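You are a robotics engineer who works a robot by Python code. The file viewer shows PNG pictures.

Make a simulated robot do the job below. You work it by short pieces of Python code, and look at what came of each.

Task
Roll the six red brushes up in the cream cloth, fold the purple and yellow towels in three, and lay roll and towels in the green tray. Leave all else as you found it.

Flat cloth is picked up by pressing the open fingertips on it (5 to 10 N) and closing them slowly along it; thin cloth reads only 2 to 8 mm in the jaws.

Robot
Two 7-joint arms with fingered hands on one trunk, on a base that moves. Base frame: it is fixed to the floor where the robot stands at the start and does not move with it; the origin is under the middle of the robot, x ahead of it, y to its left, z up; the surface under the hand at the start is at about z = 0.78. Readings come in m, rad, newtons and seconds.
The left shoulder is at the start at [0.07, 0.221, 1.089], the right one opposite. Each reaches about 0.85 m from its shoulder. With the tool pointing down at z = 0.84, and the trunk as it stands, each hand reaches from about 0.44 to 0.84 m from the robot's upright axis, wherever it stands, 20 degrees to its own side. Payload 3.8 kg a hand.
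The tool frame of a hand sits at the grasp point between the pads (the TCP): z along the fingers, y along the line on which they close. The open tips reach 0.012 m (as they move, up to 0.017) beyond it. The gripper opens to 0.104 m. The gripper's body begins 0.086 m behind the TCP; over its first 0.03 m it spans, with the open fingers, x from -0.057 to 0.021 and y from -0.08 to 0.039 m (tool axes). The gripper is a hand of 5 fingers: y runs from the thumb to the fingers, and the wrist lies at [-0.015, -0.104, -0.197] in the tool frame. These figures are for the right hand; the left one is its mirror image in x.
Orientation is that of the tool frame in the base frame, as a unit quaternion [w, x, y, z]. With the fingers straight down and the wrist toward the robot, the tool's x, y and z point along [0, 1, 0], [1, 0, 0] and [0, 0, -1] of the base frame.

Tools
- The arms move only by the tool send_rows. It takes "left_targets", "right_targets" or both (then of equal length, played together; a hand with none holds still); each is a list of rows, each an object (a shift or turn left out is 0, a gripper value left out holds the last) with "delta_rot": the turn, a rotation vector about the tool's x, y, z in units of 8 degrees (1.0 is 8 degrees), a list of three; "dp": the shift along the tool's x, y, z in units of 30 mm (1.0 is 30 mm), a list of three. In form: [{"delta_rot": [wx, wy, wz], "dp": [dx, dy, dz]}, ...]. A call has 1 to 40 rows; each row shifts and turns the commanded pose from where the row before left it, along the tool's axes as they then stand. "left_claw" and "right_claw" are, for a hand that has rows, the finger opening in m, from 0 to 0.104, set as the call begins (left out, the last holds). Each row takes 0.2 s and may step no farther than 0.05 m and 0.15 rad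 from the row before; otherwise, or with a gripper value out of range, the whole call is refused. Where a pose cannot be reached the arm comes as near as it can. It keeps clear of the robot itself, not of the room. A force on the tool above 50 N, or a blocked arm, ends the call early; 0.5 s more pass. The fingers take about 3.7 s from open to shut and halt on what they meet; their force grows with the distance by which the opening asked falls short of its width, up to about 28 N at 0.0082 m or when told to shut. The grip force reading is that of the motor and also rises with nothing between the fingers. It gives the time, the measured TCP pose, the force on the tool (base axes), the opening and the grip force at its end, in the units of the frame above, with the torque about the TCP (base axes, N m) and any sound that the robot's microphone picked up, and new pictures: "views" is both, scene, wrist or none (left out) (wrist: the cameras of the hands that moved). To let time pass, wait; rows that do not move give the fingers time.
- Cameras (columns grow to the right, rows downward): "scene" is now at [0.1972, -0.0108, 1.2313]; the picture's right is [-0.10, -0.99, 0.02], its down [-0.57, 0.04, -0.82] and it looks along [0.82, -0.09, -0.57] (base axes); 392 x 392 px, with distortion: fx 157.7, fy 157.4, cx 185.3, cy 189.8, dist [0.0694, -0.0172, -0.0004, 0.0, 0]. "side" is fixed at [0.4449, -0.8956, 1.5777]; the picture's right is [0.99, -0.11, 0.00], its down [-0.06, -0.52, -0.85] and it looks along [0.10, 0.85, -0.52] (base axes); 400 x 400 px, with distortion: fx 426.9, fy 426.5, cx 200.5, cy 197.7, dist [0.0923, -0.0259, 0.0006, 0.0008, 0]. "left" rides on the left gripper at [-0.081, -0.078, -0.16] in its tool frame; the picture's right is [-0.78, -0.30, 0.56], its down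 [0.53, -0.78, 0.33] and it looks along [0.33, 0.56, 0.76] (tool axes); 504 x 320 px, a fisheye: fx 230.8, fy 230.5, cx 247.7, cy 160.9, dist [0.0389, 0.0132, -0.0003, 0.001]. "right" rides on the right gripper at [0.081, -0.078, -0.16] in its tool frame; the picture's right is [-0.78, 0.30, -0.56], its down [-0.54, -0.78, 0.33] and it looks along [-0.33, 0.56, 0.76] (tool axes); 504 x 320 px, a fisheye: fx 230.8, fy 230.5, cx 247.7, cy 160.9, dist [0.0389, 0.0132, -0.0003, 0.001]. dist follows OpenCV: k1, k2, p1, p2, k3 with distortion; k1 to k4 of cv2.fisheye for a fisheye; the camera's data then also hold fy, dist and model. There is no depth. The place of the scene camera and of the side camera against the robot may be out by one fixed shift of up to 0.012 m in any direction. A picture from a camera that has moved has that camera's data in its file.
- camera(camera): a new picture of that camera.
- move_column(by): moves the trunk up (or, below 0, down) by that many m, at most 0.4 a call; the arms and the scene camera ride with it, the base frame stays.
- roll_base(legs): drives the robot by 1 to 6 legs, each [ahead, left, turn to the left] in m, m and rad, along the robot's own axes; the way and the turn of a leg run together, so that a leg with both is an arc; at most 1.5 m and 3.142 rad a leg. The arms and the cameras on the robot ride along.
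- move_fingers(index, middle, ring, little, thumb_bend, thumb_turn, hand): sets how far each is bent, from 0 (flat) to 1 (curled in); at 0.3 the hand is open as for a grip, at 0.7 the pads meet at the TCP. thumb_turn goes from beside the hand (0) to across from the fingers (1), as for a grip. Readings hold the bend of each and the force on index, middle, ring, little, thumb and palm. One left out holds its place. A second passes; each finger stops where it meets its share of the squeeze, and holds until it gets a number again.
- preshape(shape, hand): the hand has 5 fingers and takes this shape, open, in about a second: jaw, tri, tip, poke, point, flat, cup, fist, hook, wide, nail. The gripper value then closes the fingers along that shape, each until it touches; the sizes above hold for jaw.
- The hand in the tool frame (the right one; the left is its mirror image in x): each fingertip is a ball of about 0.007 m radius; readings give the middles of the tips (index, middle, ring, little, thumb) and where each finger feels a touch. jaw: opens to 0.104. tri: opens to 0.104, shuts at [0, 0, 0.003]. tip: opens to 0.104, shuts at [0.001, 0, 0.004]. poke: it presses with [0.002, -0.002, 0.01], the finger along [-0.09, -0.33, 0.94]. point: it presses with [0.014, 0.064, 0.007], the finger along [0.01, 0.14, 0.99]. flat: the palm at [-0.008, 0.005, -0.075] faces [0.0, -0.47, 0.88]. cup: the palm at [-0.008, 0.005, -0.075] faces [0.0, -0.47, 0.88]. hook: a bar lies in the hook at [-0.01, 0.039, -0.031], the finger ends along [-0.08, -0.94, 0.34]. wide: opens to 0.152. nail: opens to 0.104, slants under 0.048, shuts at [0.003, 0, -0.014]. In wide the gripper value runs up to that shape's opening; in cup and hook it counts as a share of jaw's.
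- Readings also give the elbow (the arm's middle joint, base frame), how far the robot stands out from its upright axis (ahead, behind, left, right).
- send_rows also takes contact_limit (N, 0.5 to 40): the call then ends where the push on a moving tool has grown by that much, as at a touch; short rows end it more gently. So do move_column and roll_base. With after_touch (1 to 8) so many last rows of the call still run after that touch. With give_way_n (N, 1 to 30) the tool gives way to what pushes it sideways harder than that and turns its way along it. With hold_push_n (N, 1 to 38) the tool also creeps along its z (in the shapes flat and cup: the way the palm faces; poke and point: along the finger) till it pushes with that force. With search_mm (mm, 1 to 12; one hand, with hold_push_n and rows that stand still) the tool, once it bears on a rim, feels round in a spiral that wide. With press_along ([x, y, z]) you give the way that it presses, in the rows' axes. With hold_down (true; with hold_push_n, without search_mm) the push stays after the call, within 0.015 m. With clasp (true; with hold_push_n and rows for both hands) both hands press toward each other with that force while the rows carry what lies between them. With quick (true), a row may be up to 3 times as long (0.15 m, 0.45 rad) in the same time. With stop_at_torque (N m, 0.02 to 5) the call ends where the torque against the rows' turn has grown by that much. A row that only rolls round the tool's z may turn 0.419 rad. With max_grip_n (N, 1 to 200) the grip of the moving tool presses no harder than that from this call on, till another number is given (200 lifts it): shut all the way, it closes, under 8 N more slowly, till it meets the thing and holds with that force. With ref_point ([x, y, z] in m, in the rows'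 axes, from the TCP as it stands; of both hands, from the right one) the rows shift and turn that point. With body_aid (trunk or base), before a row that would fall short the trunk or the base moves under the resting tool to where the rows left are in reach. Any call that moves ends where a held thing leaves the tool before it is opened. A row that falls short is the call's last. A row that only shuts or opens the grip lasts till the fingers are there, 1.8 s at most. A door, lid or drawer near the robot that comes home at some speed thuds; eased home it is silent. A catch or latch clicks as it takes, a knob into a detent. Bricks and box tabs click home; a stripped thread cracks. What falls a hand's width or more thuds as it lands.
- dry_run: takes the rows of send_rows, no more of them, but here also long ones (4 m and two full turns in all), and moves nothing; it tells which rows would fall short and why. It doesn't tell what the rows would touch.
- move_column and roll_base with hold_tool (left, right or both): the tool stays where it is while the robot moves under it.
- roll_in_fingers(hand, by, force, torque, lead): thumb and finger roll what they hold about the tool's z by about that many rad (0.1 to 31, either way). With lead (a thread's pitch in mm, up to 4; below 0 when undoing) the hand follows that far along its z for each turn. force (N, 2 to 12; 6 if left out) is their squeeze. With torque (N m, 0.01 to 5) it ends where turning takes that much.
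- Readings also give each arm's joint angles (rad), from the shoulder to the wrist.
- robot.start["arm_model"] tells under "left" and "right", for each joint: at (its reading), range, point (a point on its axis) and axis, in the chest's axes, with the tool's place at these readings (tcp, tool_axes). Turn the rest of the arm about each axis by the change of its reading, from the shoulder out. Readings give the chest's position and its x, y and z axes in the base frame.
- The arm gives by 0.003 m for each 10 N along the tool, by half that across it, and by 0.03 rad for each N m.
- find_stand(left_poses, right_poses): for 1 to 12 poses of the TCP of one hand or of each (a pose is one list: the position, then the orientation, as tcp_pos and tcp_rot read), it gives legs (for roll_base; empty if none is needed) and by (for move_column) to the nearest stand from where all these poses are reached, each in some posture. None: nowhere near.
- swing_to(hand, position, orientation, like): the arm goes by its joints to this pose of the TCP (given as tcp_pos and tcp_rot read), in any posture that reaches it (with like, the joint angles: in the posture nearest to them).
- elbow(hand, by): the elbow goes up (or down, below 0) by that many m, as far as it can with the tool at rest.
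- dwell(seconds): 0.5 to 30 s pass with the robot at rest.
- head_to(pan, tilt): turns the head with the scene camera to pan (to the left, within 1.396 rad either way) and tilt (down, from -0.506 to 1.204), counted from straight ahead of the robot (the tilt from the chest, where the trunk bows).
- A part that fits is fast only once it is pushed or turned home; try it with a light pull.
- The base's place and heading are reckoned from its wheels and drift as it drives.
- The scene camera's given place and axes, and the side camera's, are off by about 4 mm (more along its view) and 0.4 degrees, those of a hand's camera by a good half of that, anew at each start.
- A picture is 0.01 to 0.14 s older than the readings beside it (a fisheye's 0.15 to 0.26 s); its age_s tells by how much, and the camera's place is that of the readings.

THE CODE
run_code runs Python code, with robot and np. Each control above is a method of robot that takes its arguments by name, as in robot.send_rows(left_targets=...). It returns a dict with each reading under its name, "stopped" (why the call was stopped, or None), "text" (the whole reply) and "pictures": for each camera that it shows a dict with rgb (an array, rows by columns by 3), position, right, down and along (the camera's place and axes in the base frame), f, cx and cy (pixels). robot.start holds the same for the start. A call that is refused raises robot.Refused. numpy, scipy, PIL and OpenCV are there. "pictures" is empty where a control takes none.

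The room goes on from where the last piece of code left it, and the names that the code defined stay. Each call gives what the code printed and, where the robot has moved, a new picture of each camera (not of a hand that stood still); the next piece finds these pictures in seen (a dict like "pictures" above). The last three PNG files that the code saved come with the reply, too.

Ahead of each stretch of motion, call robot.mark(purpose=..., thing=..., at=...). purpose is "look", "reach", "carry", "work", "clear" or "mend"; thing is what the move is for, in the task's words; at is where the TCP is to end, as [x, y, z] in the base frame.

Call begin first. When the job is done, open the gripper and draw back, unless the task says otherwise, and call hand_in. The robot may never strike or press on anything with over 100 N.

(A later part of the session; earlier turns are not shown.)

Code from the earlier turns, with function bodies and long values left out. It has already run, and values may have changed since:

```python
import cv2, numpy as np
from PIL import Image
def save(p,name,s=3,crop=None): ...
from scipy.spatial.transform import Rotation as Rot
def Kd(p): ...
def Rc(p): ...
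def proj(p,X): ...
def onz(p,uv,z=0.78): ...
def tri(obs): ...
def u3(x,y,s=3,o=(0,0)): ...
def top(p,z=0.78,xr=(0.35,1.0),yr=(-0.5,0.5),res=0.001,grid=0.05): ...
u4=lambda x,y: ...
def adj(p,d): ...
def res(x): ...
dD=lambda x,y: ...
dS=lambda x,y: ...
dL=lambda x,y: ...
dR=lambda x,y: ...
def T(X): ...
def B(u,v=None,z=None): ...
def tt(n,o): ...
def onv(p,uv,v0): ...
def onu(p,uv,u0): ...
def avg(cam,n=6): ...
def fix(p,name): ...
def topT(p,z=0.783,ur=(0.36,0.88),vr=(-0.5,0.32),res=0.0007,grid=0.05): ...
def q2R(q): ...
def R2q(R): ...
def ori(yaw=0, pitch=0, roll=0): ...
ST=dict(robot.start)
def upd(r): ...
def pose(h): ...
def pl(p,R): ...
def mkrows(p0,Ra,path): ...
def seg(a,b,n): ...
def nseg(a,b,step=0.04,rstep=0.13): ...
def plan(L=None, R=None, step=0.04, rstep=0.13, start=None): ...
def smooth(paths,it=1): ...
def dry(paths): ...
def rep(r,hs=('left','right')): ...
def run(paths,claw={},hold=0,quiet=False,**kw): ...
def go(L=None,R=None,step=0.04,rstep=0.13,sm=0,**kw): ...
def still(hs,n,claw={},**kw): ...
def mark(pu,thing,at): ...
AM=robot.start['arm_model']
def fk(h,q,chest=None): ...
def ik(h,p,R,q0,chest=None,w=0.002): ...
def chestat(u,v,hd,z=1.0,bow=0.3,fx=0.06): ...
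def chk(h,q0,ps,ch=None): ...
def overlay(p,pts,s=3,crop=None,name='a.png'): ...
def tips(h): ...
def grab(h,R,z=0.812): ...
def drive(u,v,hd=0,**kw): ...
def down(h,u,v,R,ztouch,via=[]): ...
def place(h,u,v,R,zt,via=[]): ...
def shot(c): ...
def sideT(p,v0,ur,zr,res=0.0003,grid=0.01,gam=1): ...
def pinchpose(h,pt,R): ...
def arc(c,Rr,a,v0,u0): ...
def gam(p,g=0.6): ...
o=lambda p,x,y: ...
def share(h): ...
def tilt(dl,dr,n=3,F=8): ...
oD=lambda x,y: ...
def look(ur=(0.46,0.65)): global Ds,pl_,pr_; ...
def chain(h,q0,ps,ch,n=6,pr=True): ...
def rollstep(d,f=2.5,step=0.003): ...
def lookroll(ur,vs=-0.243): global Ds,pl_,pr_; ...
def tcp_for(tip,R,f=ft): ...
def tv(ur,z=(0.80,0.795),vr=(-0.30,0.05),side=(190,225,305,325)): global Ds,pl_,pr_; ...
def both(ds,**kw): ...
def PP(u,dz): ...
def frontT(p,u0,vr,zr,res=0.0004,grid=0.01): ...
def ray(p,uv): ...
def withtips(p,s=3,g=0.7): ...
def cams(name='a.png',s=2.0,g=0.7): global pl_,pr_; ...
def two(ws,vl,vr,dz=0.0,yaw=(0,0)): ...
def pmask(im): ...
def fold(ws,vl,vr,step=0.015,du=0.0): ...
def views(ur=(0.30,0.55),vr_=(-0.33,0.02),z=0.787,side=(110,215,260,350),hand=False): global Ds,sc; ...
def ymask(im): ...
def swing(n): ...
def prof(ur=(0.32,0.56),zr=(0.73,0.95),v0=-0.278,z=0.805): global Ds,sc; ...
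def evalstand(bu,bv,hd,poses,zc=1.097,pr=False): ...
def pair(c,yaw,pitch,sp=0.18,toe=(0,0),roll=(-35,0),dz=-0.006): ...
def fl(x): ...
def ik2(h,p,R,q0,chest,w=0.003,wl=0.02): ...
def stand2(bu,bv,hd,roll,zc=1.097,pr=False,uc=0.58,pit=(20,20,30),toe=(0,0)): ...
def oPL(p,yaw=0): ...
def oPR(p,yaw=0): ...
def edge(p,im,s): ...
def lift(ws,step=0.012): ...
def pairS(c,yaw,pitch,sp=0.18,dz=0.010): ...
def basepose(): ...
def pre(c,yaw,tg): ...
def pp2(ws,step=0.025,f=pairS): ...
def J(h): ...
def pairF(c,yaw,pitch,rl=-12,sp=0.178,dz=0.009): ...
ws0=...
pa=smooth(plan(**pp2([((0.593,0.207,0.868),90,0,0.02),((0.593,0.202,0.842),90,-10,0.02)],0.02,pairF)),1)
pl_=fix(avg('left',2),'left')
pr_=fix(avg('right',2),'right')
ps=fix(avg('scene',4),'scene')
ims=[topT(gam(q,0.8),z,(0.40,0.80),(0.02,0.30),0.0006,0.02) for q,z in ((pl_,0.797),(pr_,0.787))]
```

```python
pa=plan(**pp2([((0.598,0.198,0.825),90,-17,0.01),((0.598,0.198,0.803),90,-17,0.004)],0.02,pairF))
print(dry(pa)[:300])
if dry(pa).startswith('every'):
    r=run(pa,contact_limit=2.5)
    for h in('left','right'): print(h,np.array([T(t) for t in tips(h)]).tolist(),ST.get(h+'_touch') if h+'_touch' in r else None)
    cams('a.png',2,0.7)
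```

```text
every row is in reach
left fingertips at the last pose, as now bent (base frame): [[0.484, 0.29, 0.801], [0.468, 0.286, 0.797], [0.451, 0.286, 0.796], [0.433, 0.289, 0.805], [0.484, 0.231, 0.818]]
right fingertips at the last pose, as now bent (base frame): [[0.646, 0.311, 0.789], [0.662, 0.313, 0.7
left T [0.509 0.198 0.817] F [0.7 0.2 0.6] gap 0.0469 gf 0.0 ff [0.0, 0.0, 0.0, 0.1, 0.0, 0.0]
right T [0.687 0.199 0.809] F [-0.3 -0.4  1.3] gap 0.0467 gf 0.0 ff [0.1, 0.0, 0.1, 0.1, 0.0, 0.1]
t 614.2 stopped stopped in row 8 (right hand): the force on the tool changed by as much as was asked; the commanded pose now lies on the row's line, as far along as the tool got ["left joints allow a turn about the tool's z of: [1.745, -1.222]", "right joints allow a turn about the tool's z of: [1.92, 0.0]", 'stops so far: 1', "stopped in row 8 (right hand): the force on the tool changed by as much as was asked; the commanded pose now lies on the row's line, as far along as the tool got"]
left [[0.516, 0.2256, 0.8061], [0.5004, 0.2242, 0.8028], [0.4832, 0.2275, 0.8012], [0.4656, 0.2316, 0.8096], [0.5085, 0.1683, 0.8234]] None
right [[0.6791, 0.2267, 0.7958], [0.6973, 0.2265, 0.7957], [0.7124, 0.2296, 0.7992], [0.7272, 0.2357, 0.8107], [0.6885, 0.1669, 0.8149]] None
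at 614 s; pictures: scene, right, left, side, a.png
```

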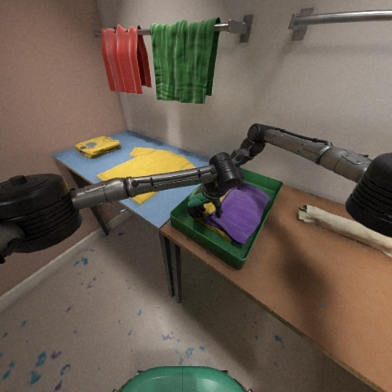

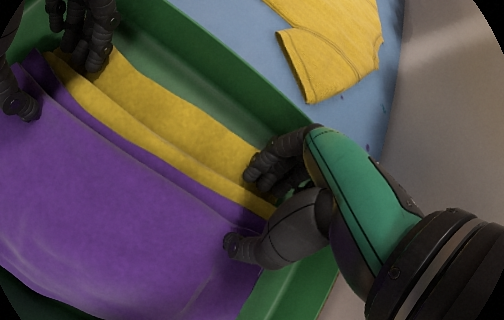

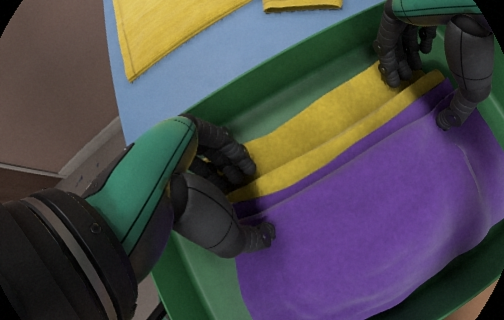

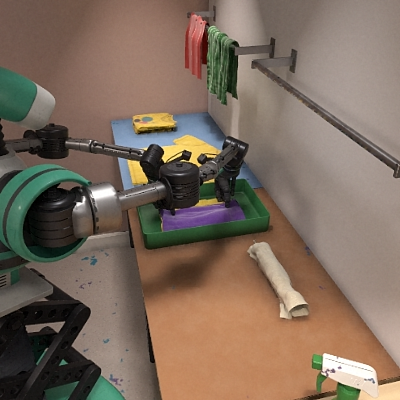

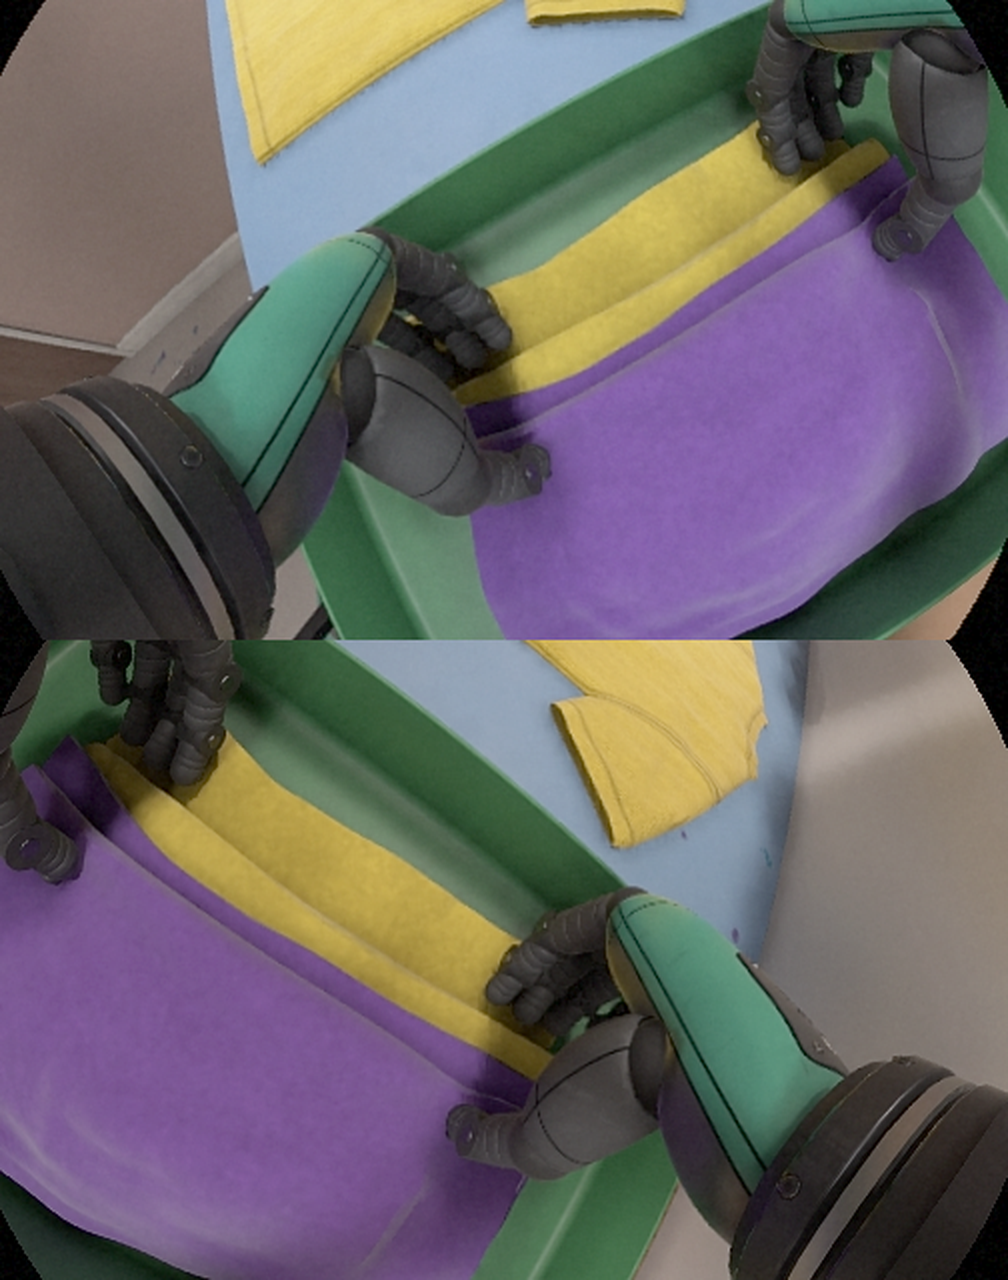

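```python
def rel(d,n,dp=0,hs=('left','right'),start=None):
    out={}
    for h in hs:
        p,R=start[h] if start else pose(h)
        out[h]=seg((p,R),(B(T(p)+np.array(d)),R*Rot.from_rotvec([-np.radians(dp),0,0])),n)
    return out
pa=rel((0,-0.002,0.0012),1)
pb=rel((0,-0.014,0.0005),7,start={h:pa[h][-1] for h in pa})
r=run({h:pa[h]+pb[h] for h in pa},claw={'left':0.0,'right':0.0},hold=4,max_grip_n=10)
for h in('left','right'): print(h,np.array([T(t) for t in tips(h)]).tolist())
cams('a.png',2,0.7);ps=fix(avg('scene',4),'scene');save(gam(ps,0.6),'b.png',14,(175,185,245,255))
```

```text
left T [0.51  0.183 0.82 ] F [1.7 1.7 2.5] gap 0.0 gf 2.3 ff [0.0, 0.0, 0.0, 0.1, 0.0, 0.0]
right T [0.685 0.185 0.812] F [-1.1  1.4  4.3] gap 0.0 gf 10.0 ff [0.0, 0.0, 0.1, 0.0, 0.0, 0.0]
t 617.1 stopped None ["left joints allow a turn about the tool's z of: [1.745, -1.222]", "right joints allow a turn about the tool's z of: [2.094, -0.175]", 'stops so far: 1']
left [[0.5167, 0.1833, 0.8159], [0.4997, 0.1853, 0.8115], [0.4834, 0.1821, 0.8134], [0.4649, 0.1865, 0.8213], [0.5095, 0.1635, 0.8211]]
right [[0.6782, 0.1847, 0.8078], [0.6963, 0.1888, 0.8059], [0.7139, 0.1855, 0.811], [0.7278, 0.192, 0.8227], [0.6852, 0.1673, 0.8136]]
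at 617 s; pictures: scene, right, left, side, a.png, b.png
```

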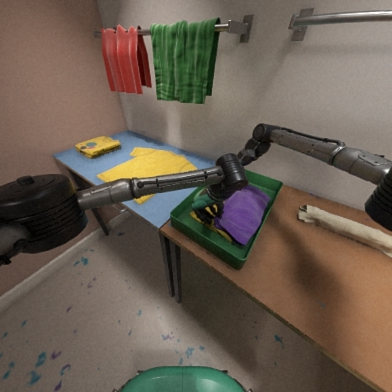

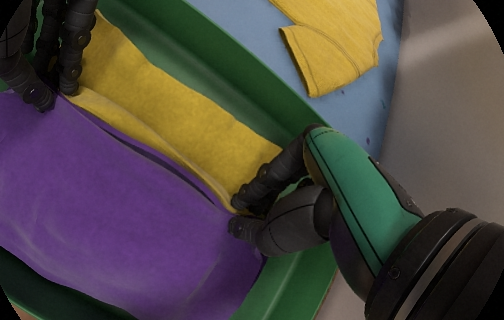

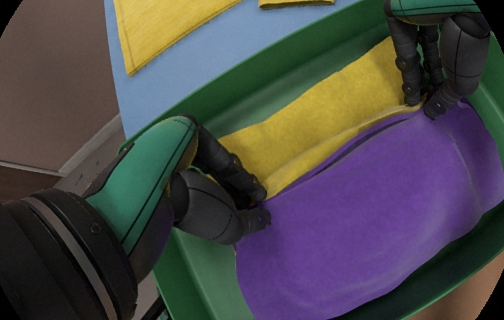

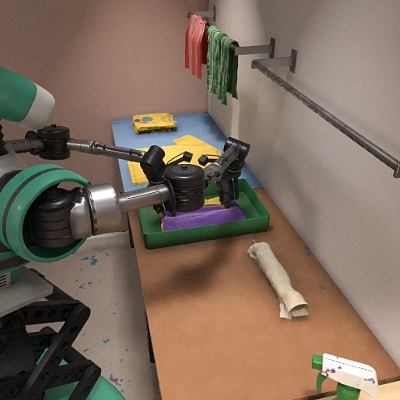

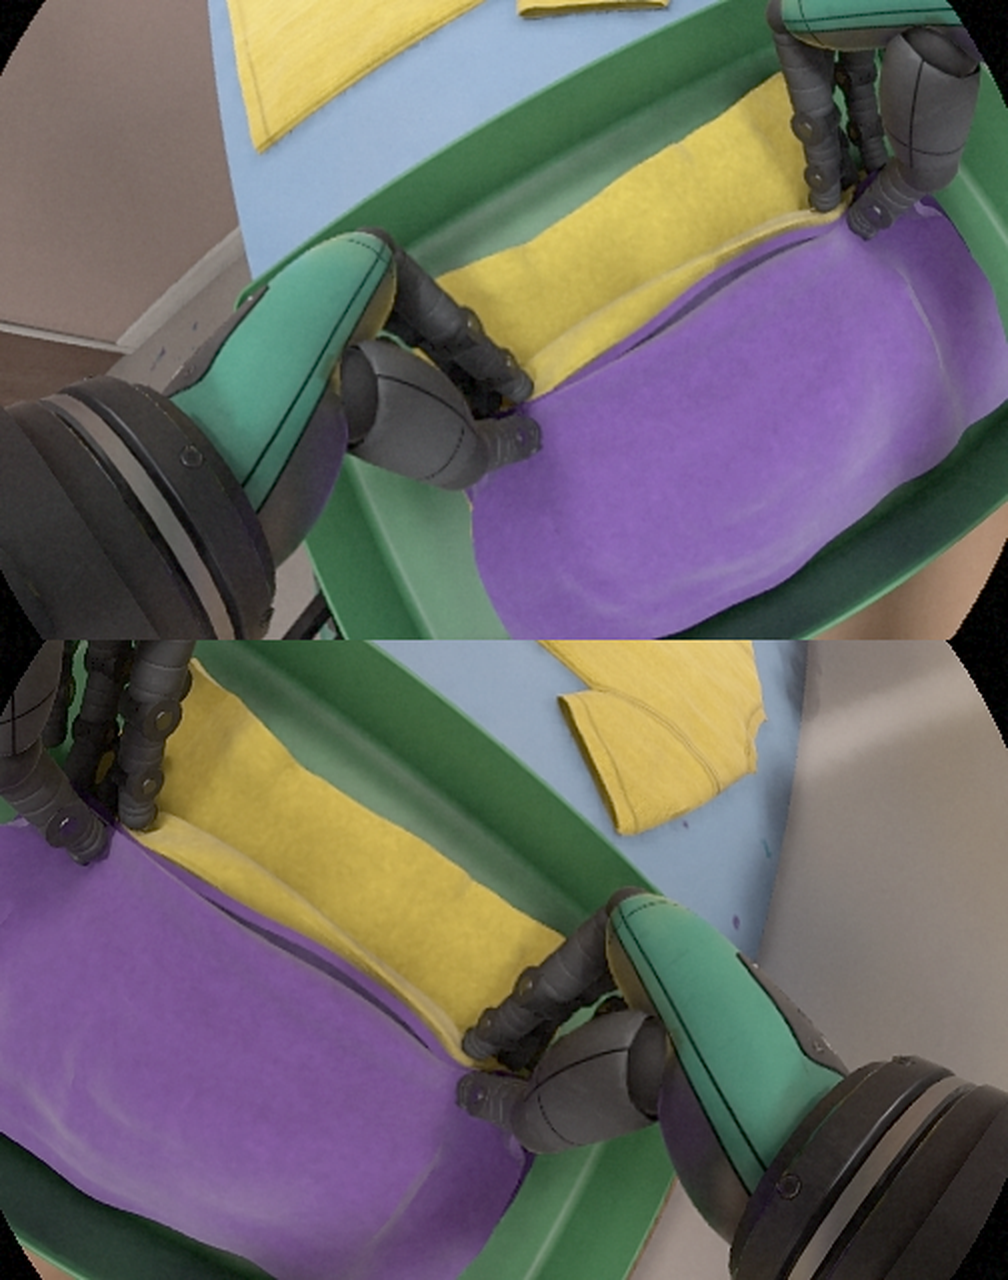

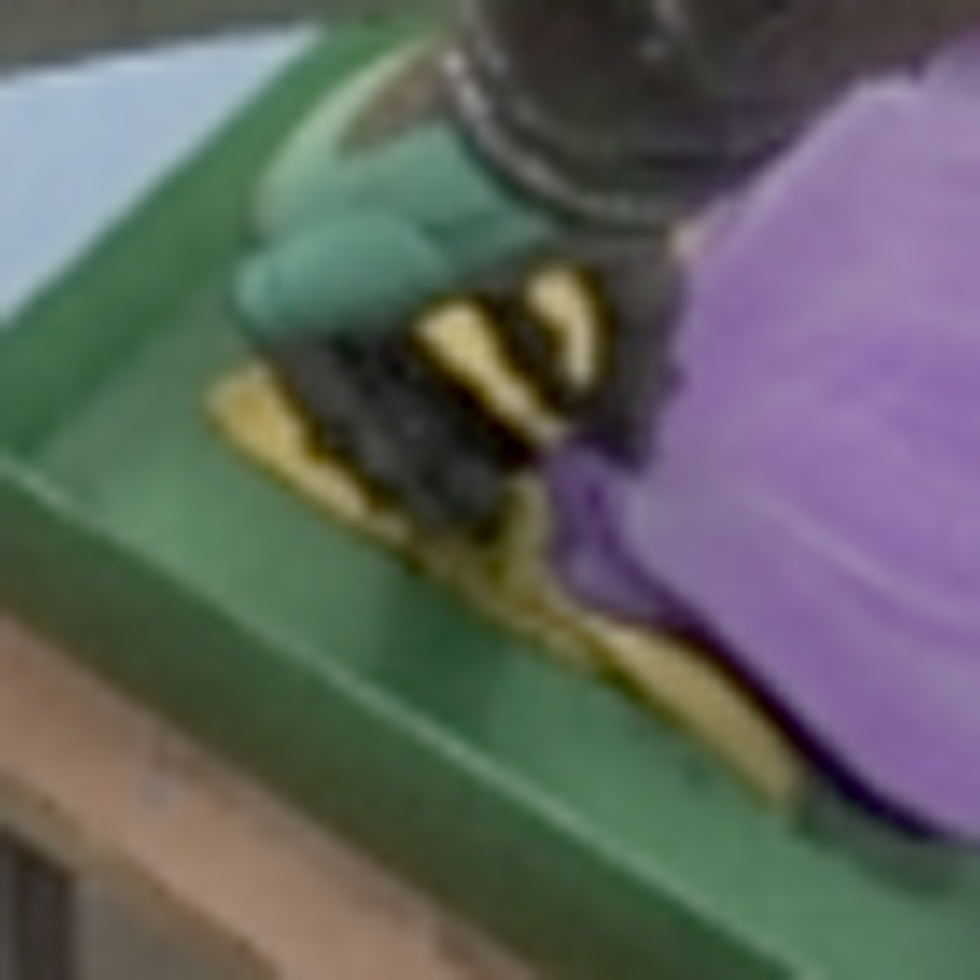

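```python
r=upd(robot.camera(camera='scene'));print(ST['left_grasp_force'],ST['right_grasp_force'],ST['left_bend'],ST['right_bend'])
pa=rel((0,0.001,0.010),3,3)
pb=rel((0,0.02,0.002),4,6,start={h:pa[h][-1] for h in pa})
pa={h:pa[h]+pb[h] for h in pa}
print(dry(pa)[:40])
r=run(pa,hold=1)
for h in('left','right'): print(h,np.array([T(t) for t in tips(h)]).tolist())
cams('a.png',2,0.7);ps=fix(avg('scene',4),'scene');save(gam(ps,0.6),'b.png',14,(175,185,245,255))
ims=[topT(gam(q,0.8),z,(0.40,0.80),(0.02,0.30),0.0006,0.02) for q,z in ((pl_,0.797),(pr_,0.787))]
Image.fromarray(np.hstack(ims)).save('c.png')
```

```text
2.3 10.0 [0.7, 0.7, 0.72, 0.72, 0.67, 1.0] [0.7, 0.7, 0.72, 0.72, 0.66, 1.0]
every row is in reach
left fingertips at
left T [0.51  0.204 0.831] F [ 0.9 -0.4  0.2] gap 0.0 gf 9.9 ff [0.0, 0.1, 0.0, 0.0, 0.0, 0.0]
right T [0.687 0.204 0.821] F [ 0.  -0.6  0.1] gap 0.0 gf 10.3 ff [0.0, 0.0, 0.1, 0.1, 0.0, 0.0]
t 619.2 stopped None ["left joints allow a turn about the tool's z of: [1.92, -1.222]", "right joints allow a turn about the tool's z of: [2.269, -0.175]", 'stops so far: 1']
left [[0.5181, 0.2071, 0.8285], [0.4998, 0.2084, 0.8228], [0.4836, 0.2034, 0.8244], [0.4651, 0.2061, 0.833], [0.5113, 0.1884, 0.8295]]
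right [[0.6797, 0.2049, 0.8171], [0.6983, 0.2091, 0.8153], [0.7154, 0.2052, 0.82], [0.7294, 0.2099, 0.8325], [0.6876, 0.1874, 0.8188]]
at 619 s; pictures: scene, right, left, side, a.png, b.png, c.png
```

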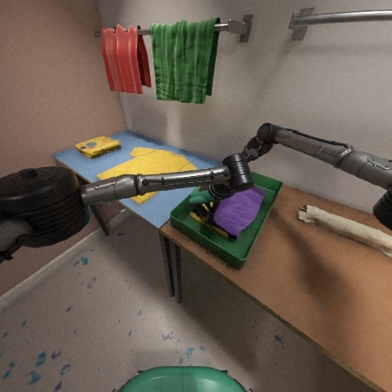

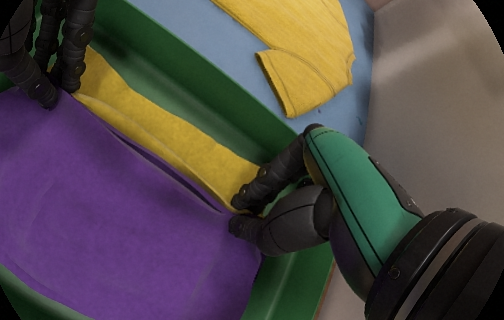

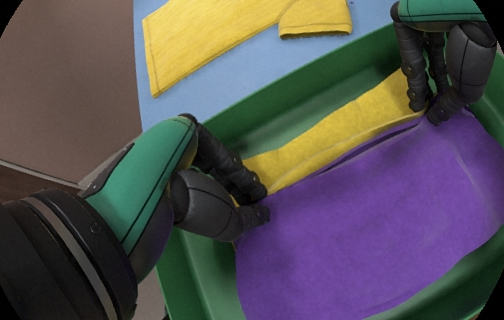

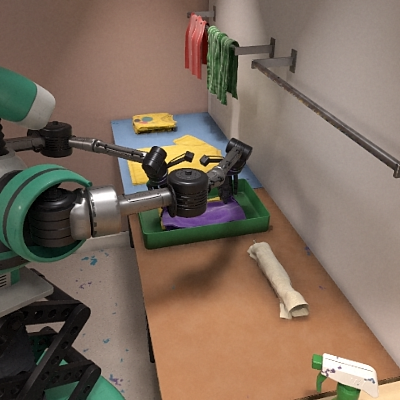

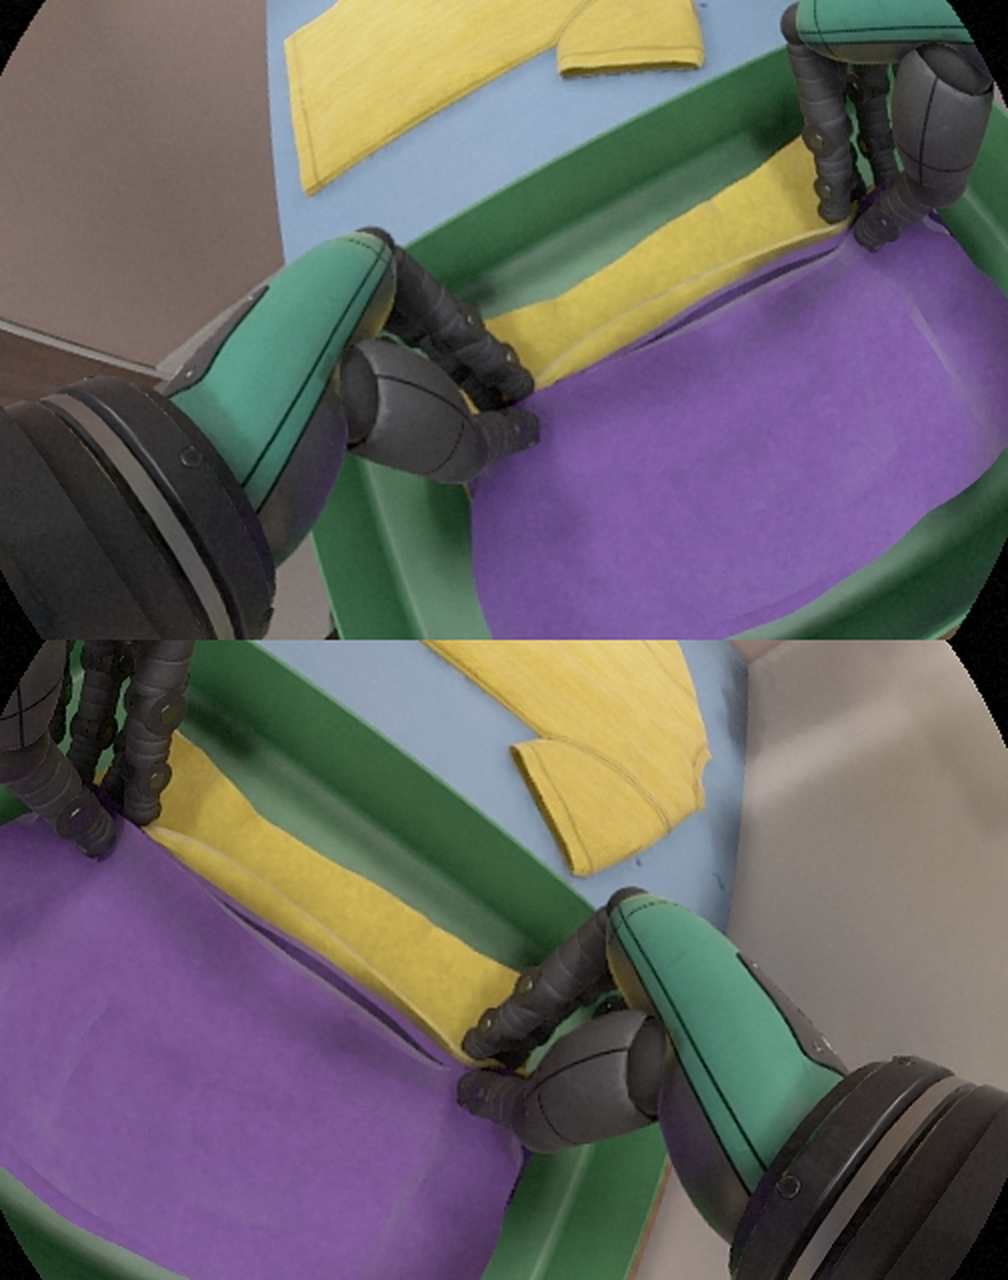

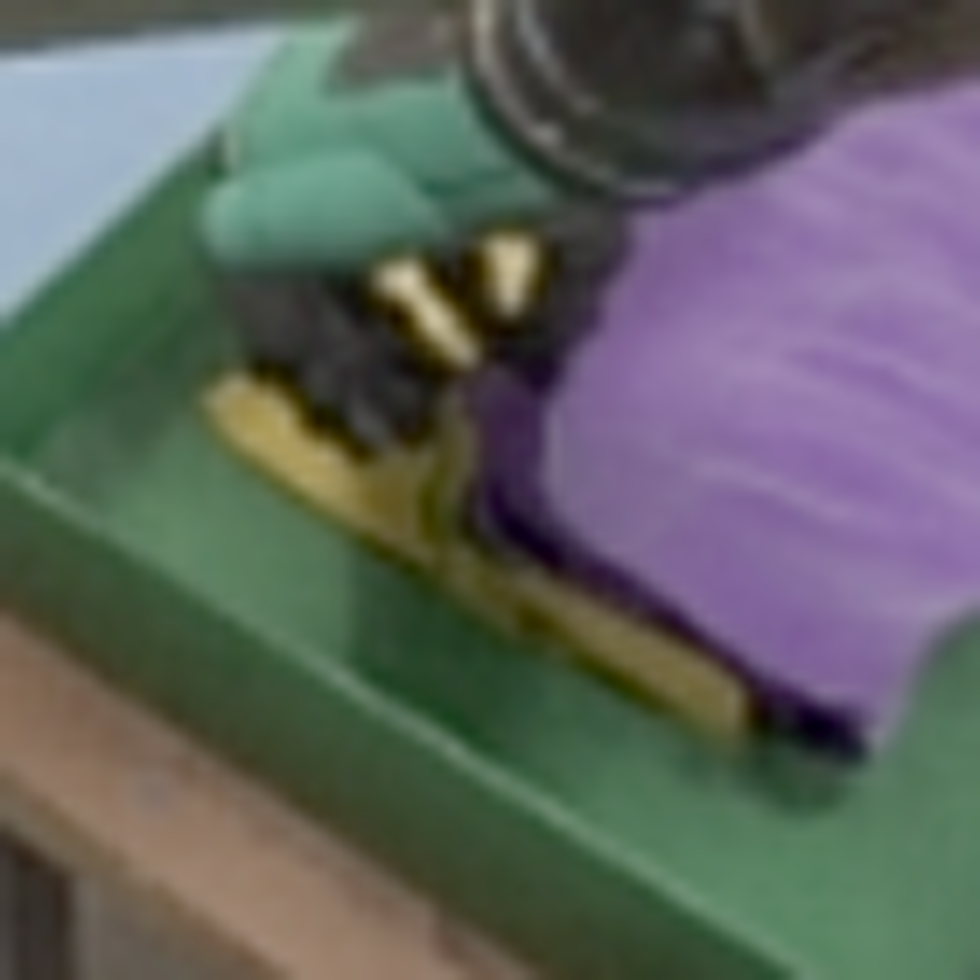

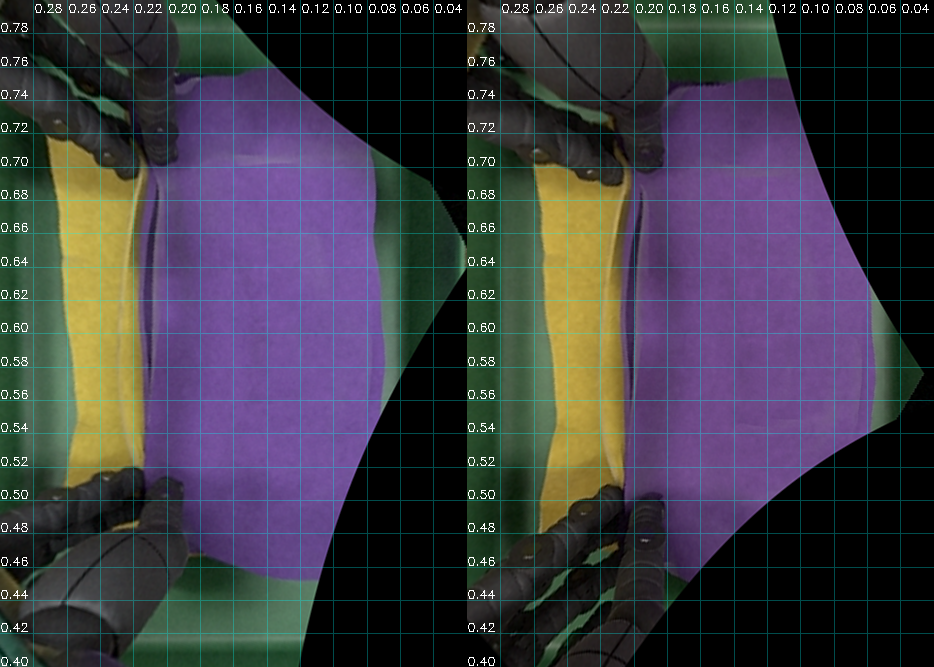

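```python
pa=rel((0,0.021,-0.002),4,6)
pb=rel((0,0.007,-0.005),2,2,start={h:pa[h][-1] for h in pa})
pa={h:pa[h]+pb[h] for h in pa}
print(dry(pa)[:40])
r=run(pa,hold=1)
for h in('left','right'): print(h,np.array([T(t) for t in tips(h)]).tolist())
cams('a.png',2,0.7);ps=fix(avg('scene',4),'scene');save(gam(ps,0.6),'b.png',14,(175,185,245,255))
ims=[topT(gam(q,0.8),z,(0.40,0.80),(0.02,0.30),0.0006,0.02) for q,z in ((pl_,0.797),(pr_,0.787),(ps,0.79))]
Image.fromarray(np.hstack(ims)).save('c.png')
```

```text
every row is in reach
left fingertips at
left T [0.51  0.231 0.825] F [ 1.2 -1.5  1.2] gap 0.0 gf 10.0 ff [0.1, 0.0, 0.0, 0.1, 0.0, 0.0]
right T [0.687 0.231 0.816] F [ 0.1 -2.8  3.5] gap 0.0 gf 9.9 ff [0.0, 0.0, 0.0, 0.0, 0.1, 0.0]
t 621.1 stopped None ["left joints allow a turn about the tool's z of: [1.92, -1.222]", "right joints allow a turn about the tool's z of: [2.269, -0.175]", 'stops so far: 1']
left [[0.5178, 0.2346, 0.8231], [0.4995, 0.2361, 0.8177], [0.4821, 0.2305, 0.819], [0.4649, 0.2315, 0.8274], [0.5116, 0.2157, 0.8216]]
right [[0.6797, 0.2314, 0.8128], [0.697, 0.2374, 0.8104], [0.715, 0.2319, 0.8151], [0.729, 0.2347, 0.8281], [0.6871, 0.2144, 0.8115]]
at 623 s; pictures: scene, right, left, side, a.png, b.png, c.png
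```

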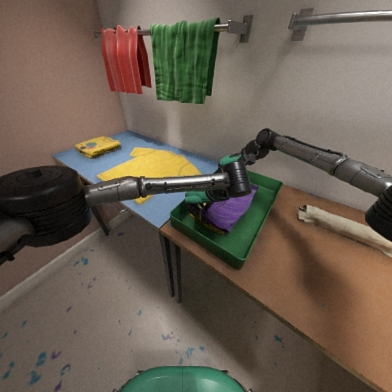

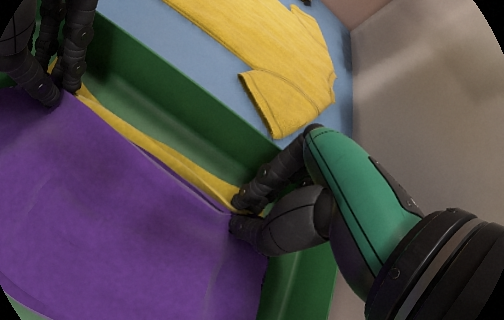

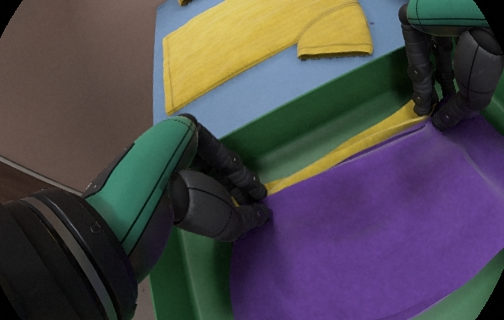

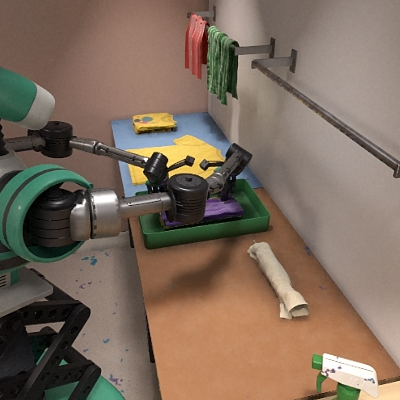

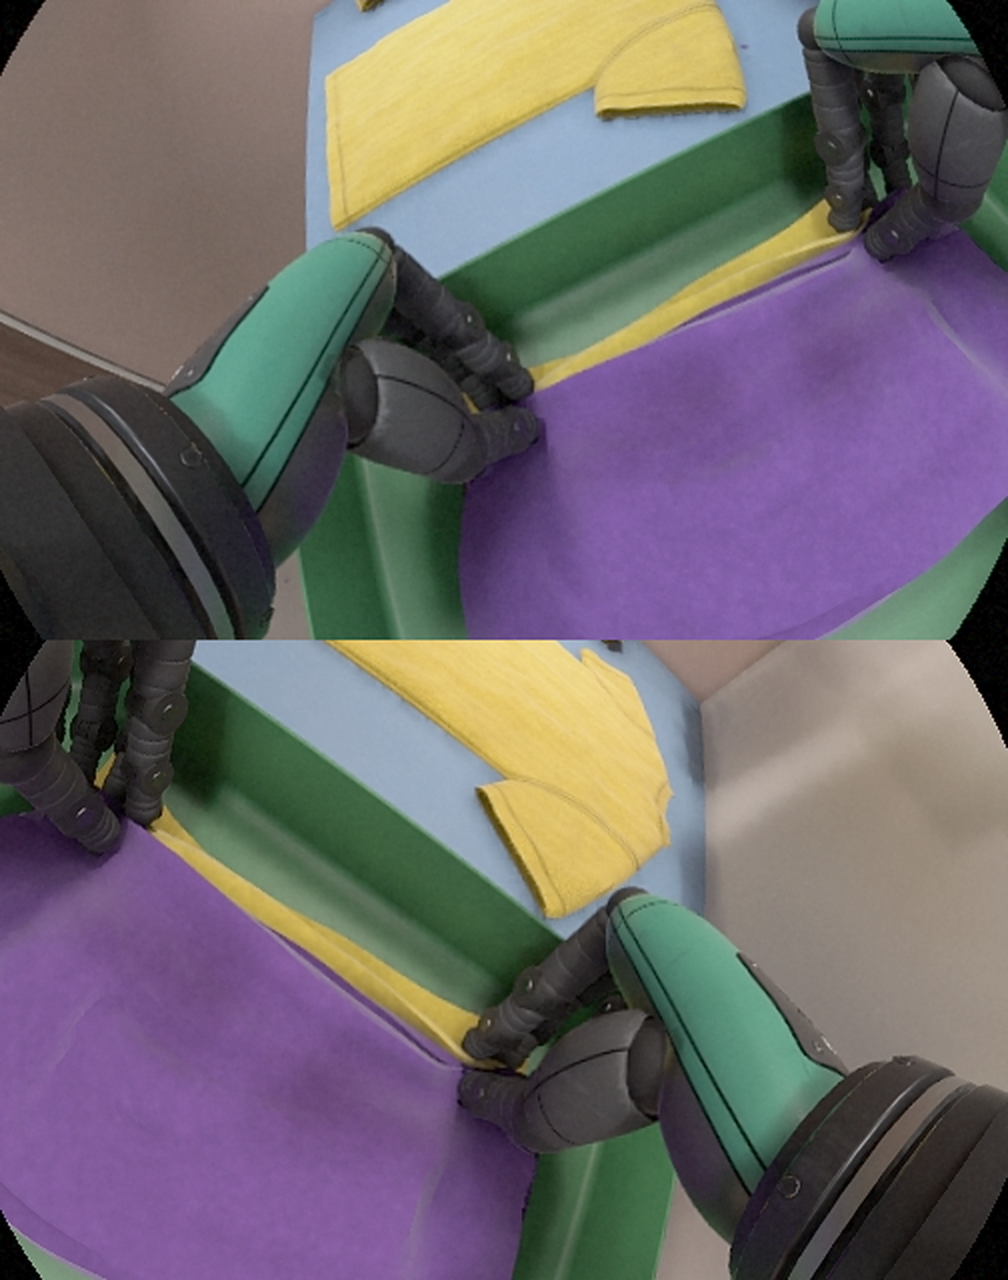

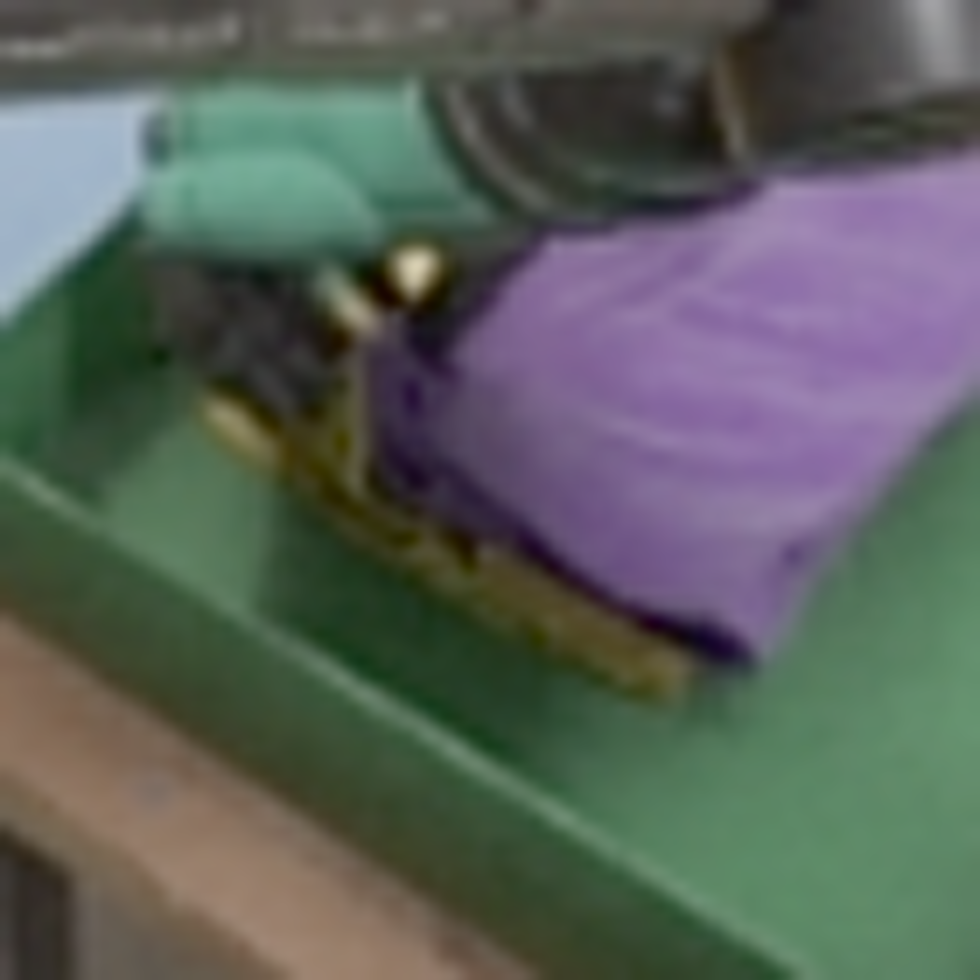

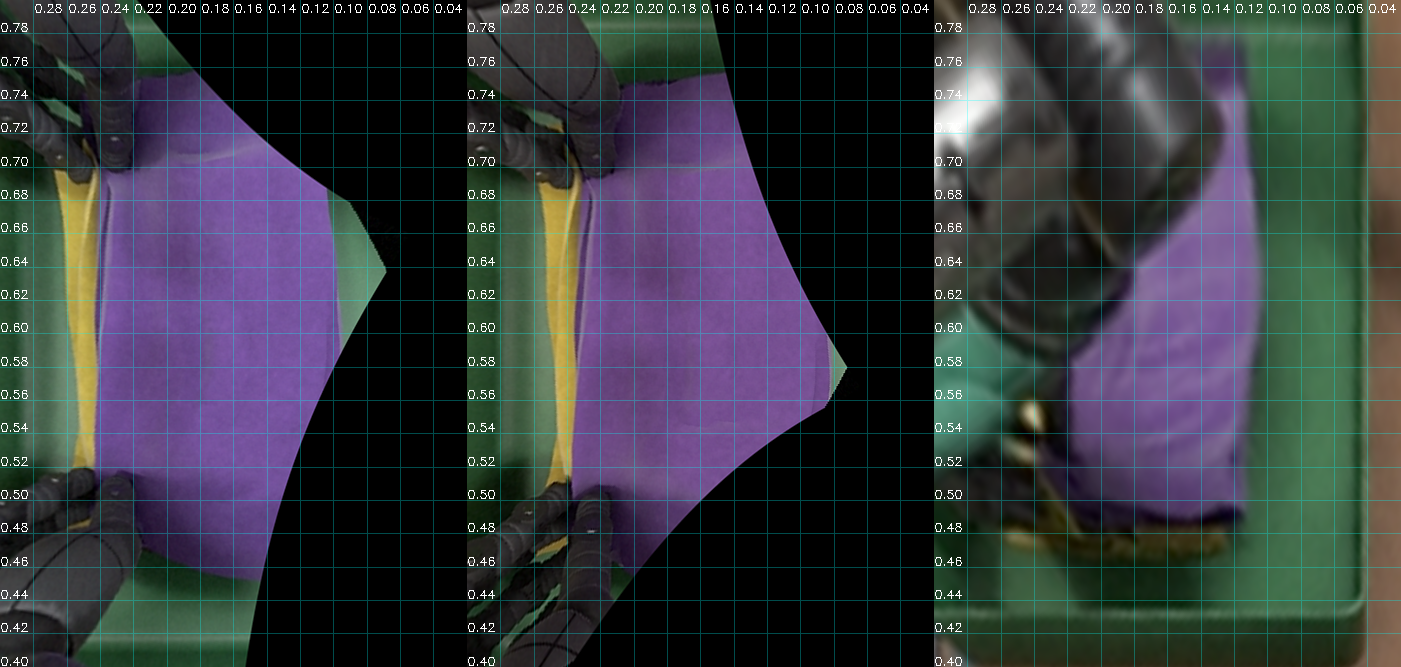

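```python
mark('clear','the folded towels',(0.51,0.22,0.92))
pa=rel((0,0.003,0.003),3,1)
pb=rel((0,0.004,0.012),4,5,start={h:pa[h][-1] for h in pa})
pc=rel((0,0.0,0.025),2,2,start={h:pb[h][-1] for h in pa})
pd=rel((0,-0.04,0.05),3,0,start={h:pc[h][-1] for h in pa})
pa={h:pa[h]+pb[h]+pc[h]+pd[h] for h in pa}
print(dry(pa)[:40])
r=run(pa,claw={'left':0.04,'right':0.04},hold=0)
if r['stopped']: print('stopped')
cams('a.png',2,0.7);ps=fix(avg('scene',4),'scene');save(gam(ps,0.6),'b.png',14,(175,185,245,255))
ims=[topT(gam(q,0.8),z,(0.40,0.80),(0.02,0.30),0.0006,0.02) for q,z in ((pl_,0.80),(pr_,0.79),(ps,0.79))]
Image.fromarray(np.hstack(ims)).save('c.png')
```

```text
every row is in reach
left fingertips at
left T [0.51  0.198 0.913] F [ 1.1  0.1 -0.3] gap 0.0405 gf 0.2 ff [0.1, 0.0, 0.0, 0.1, 0.0, 0.0]
right T [0.687 0.199 0.904] F [ 0.4 -0.2  0. ] gap 0.0421 gf 0.1 ff [0.0, 0.0, 0.1, 0.1, 0.0, 0.0]
t 626.2 stopped None ["left joints allow a turn about the tool's z of: [4.014, -0.873]", "right joints allow a turn about the tool's z of: [2.618, -0.524]", 'stops so far: 1']
at 626 s; pictures: scene, right, left, side, a.png, b.png, c.png
```

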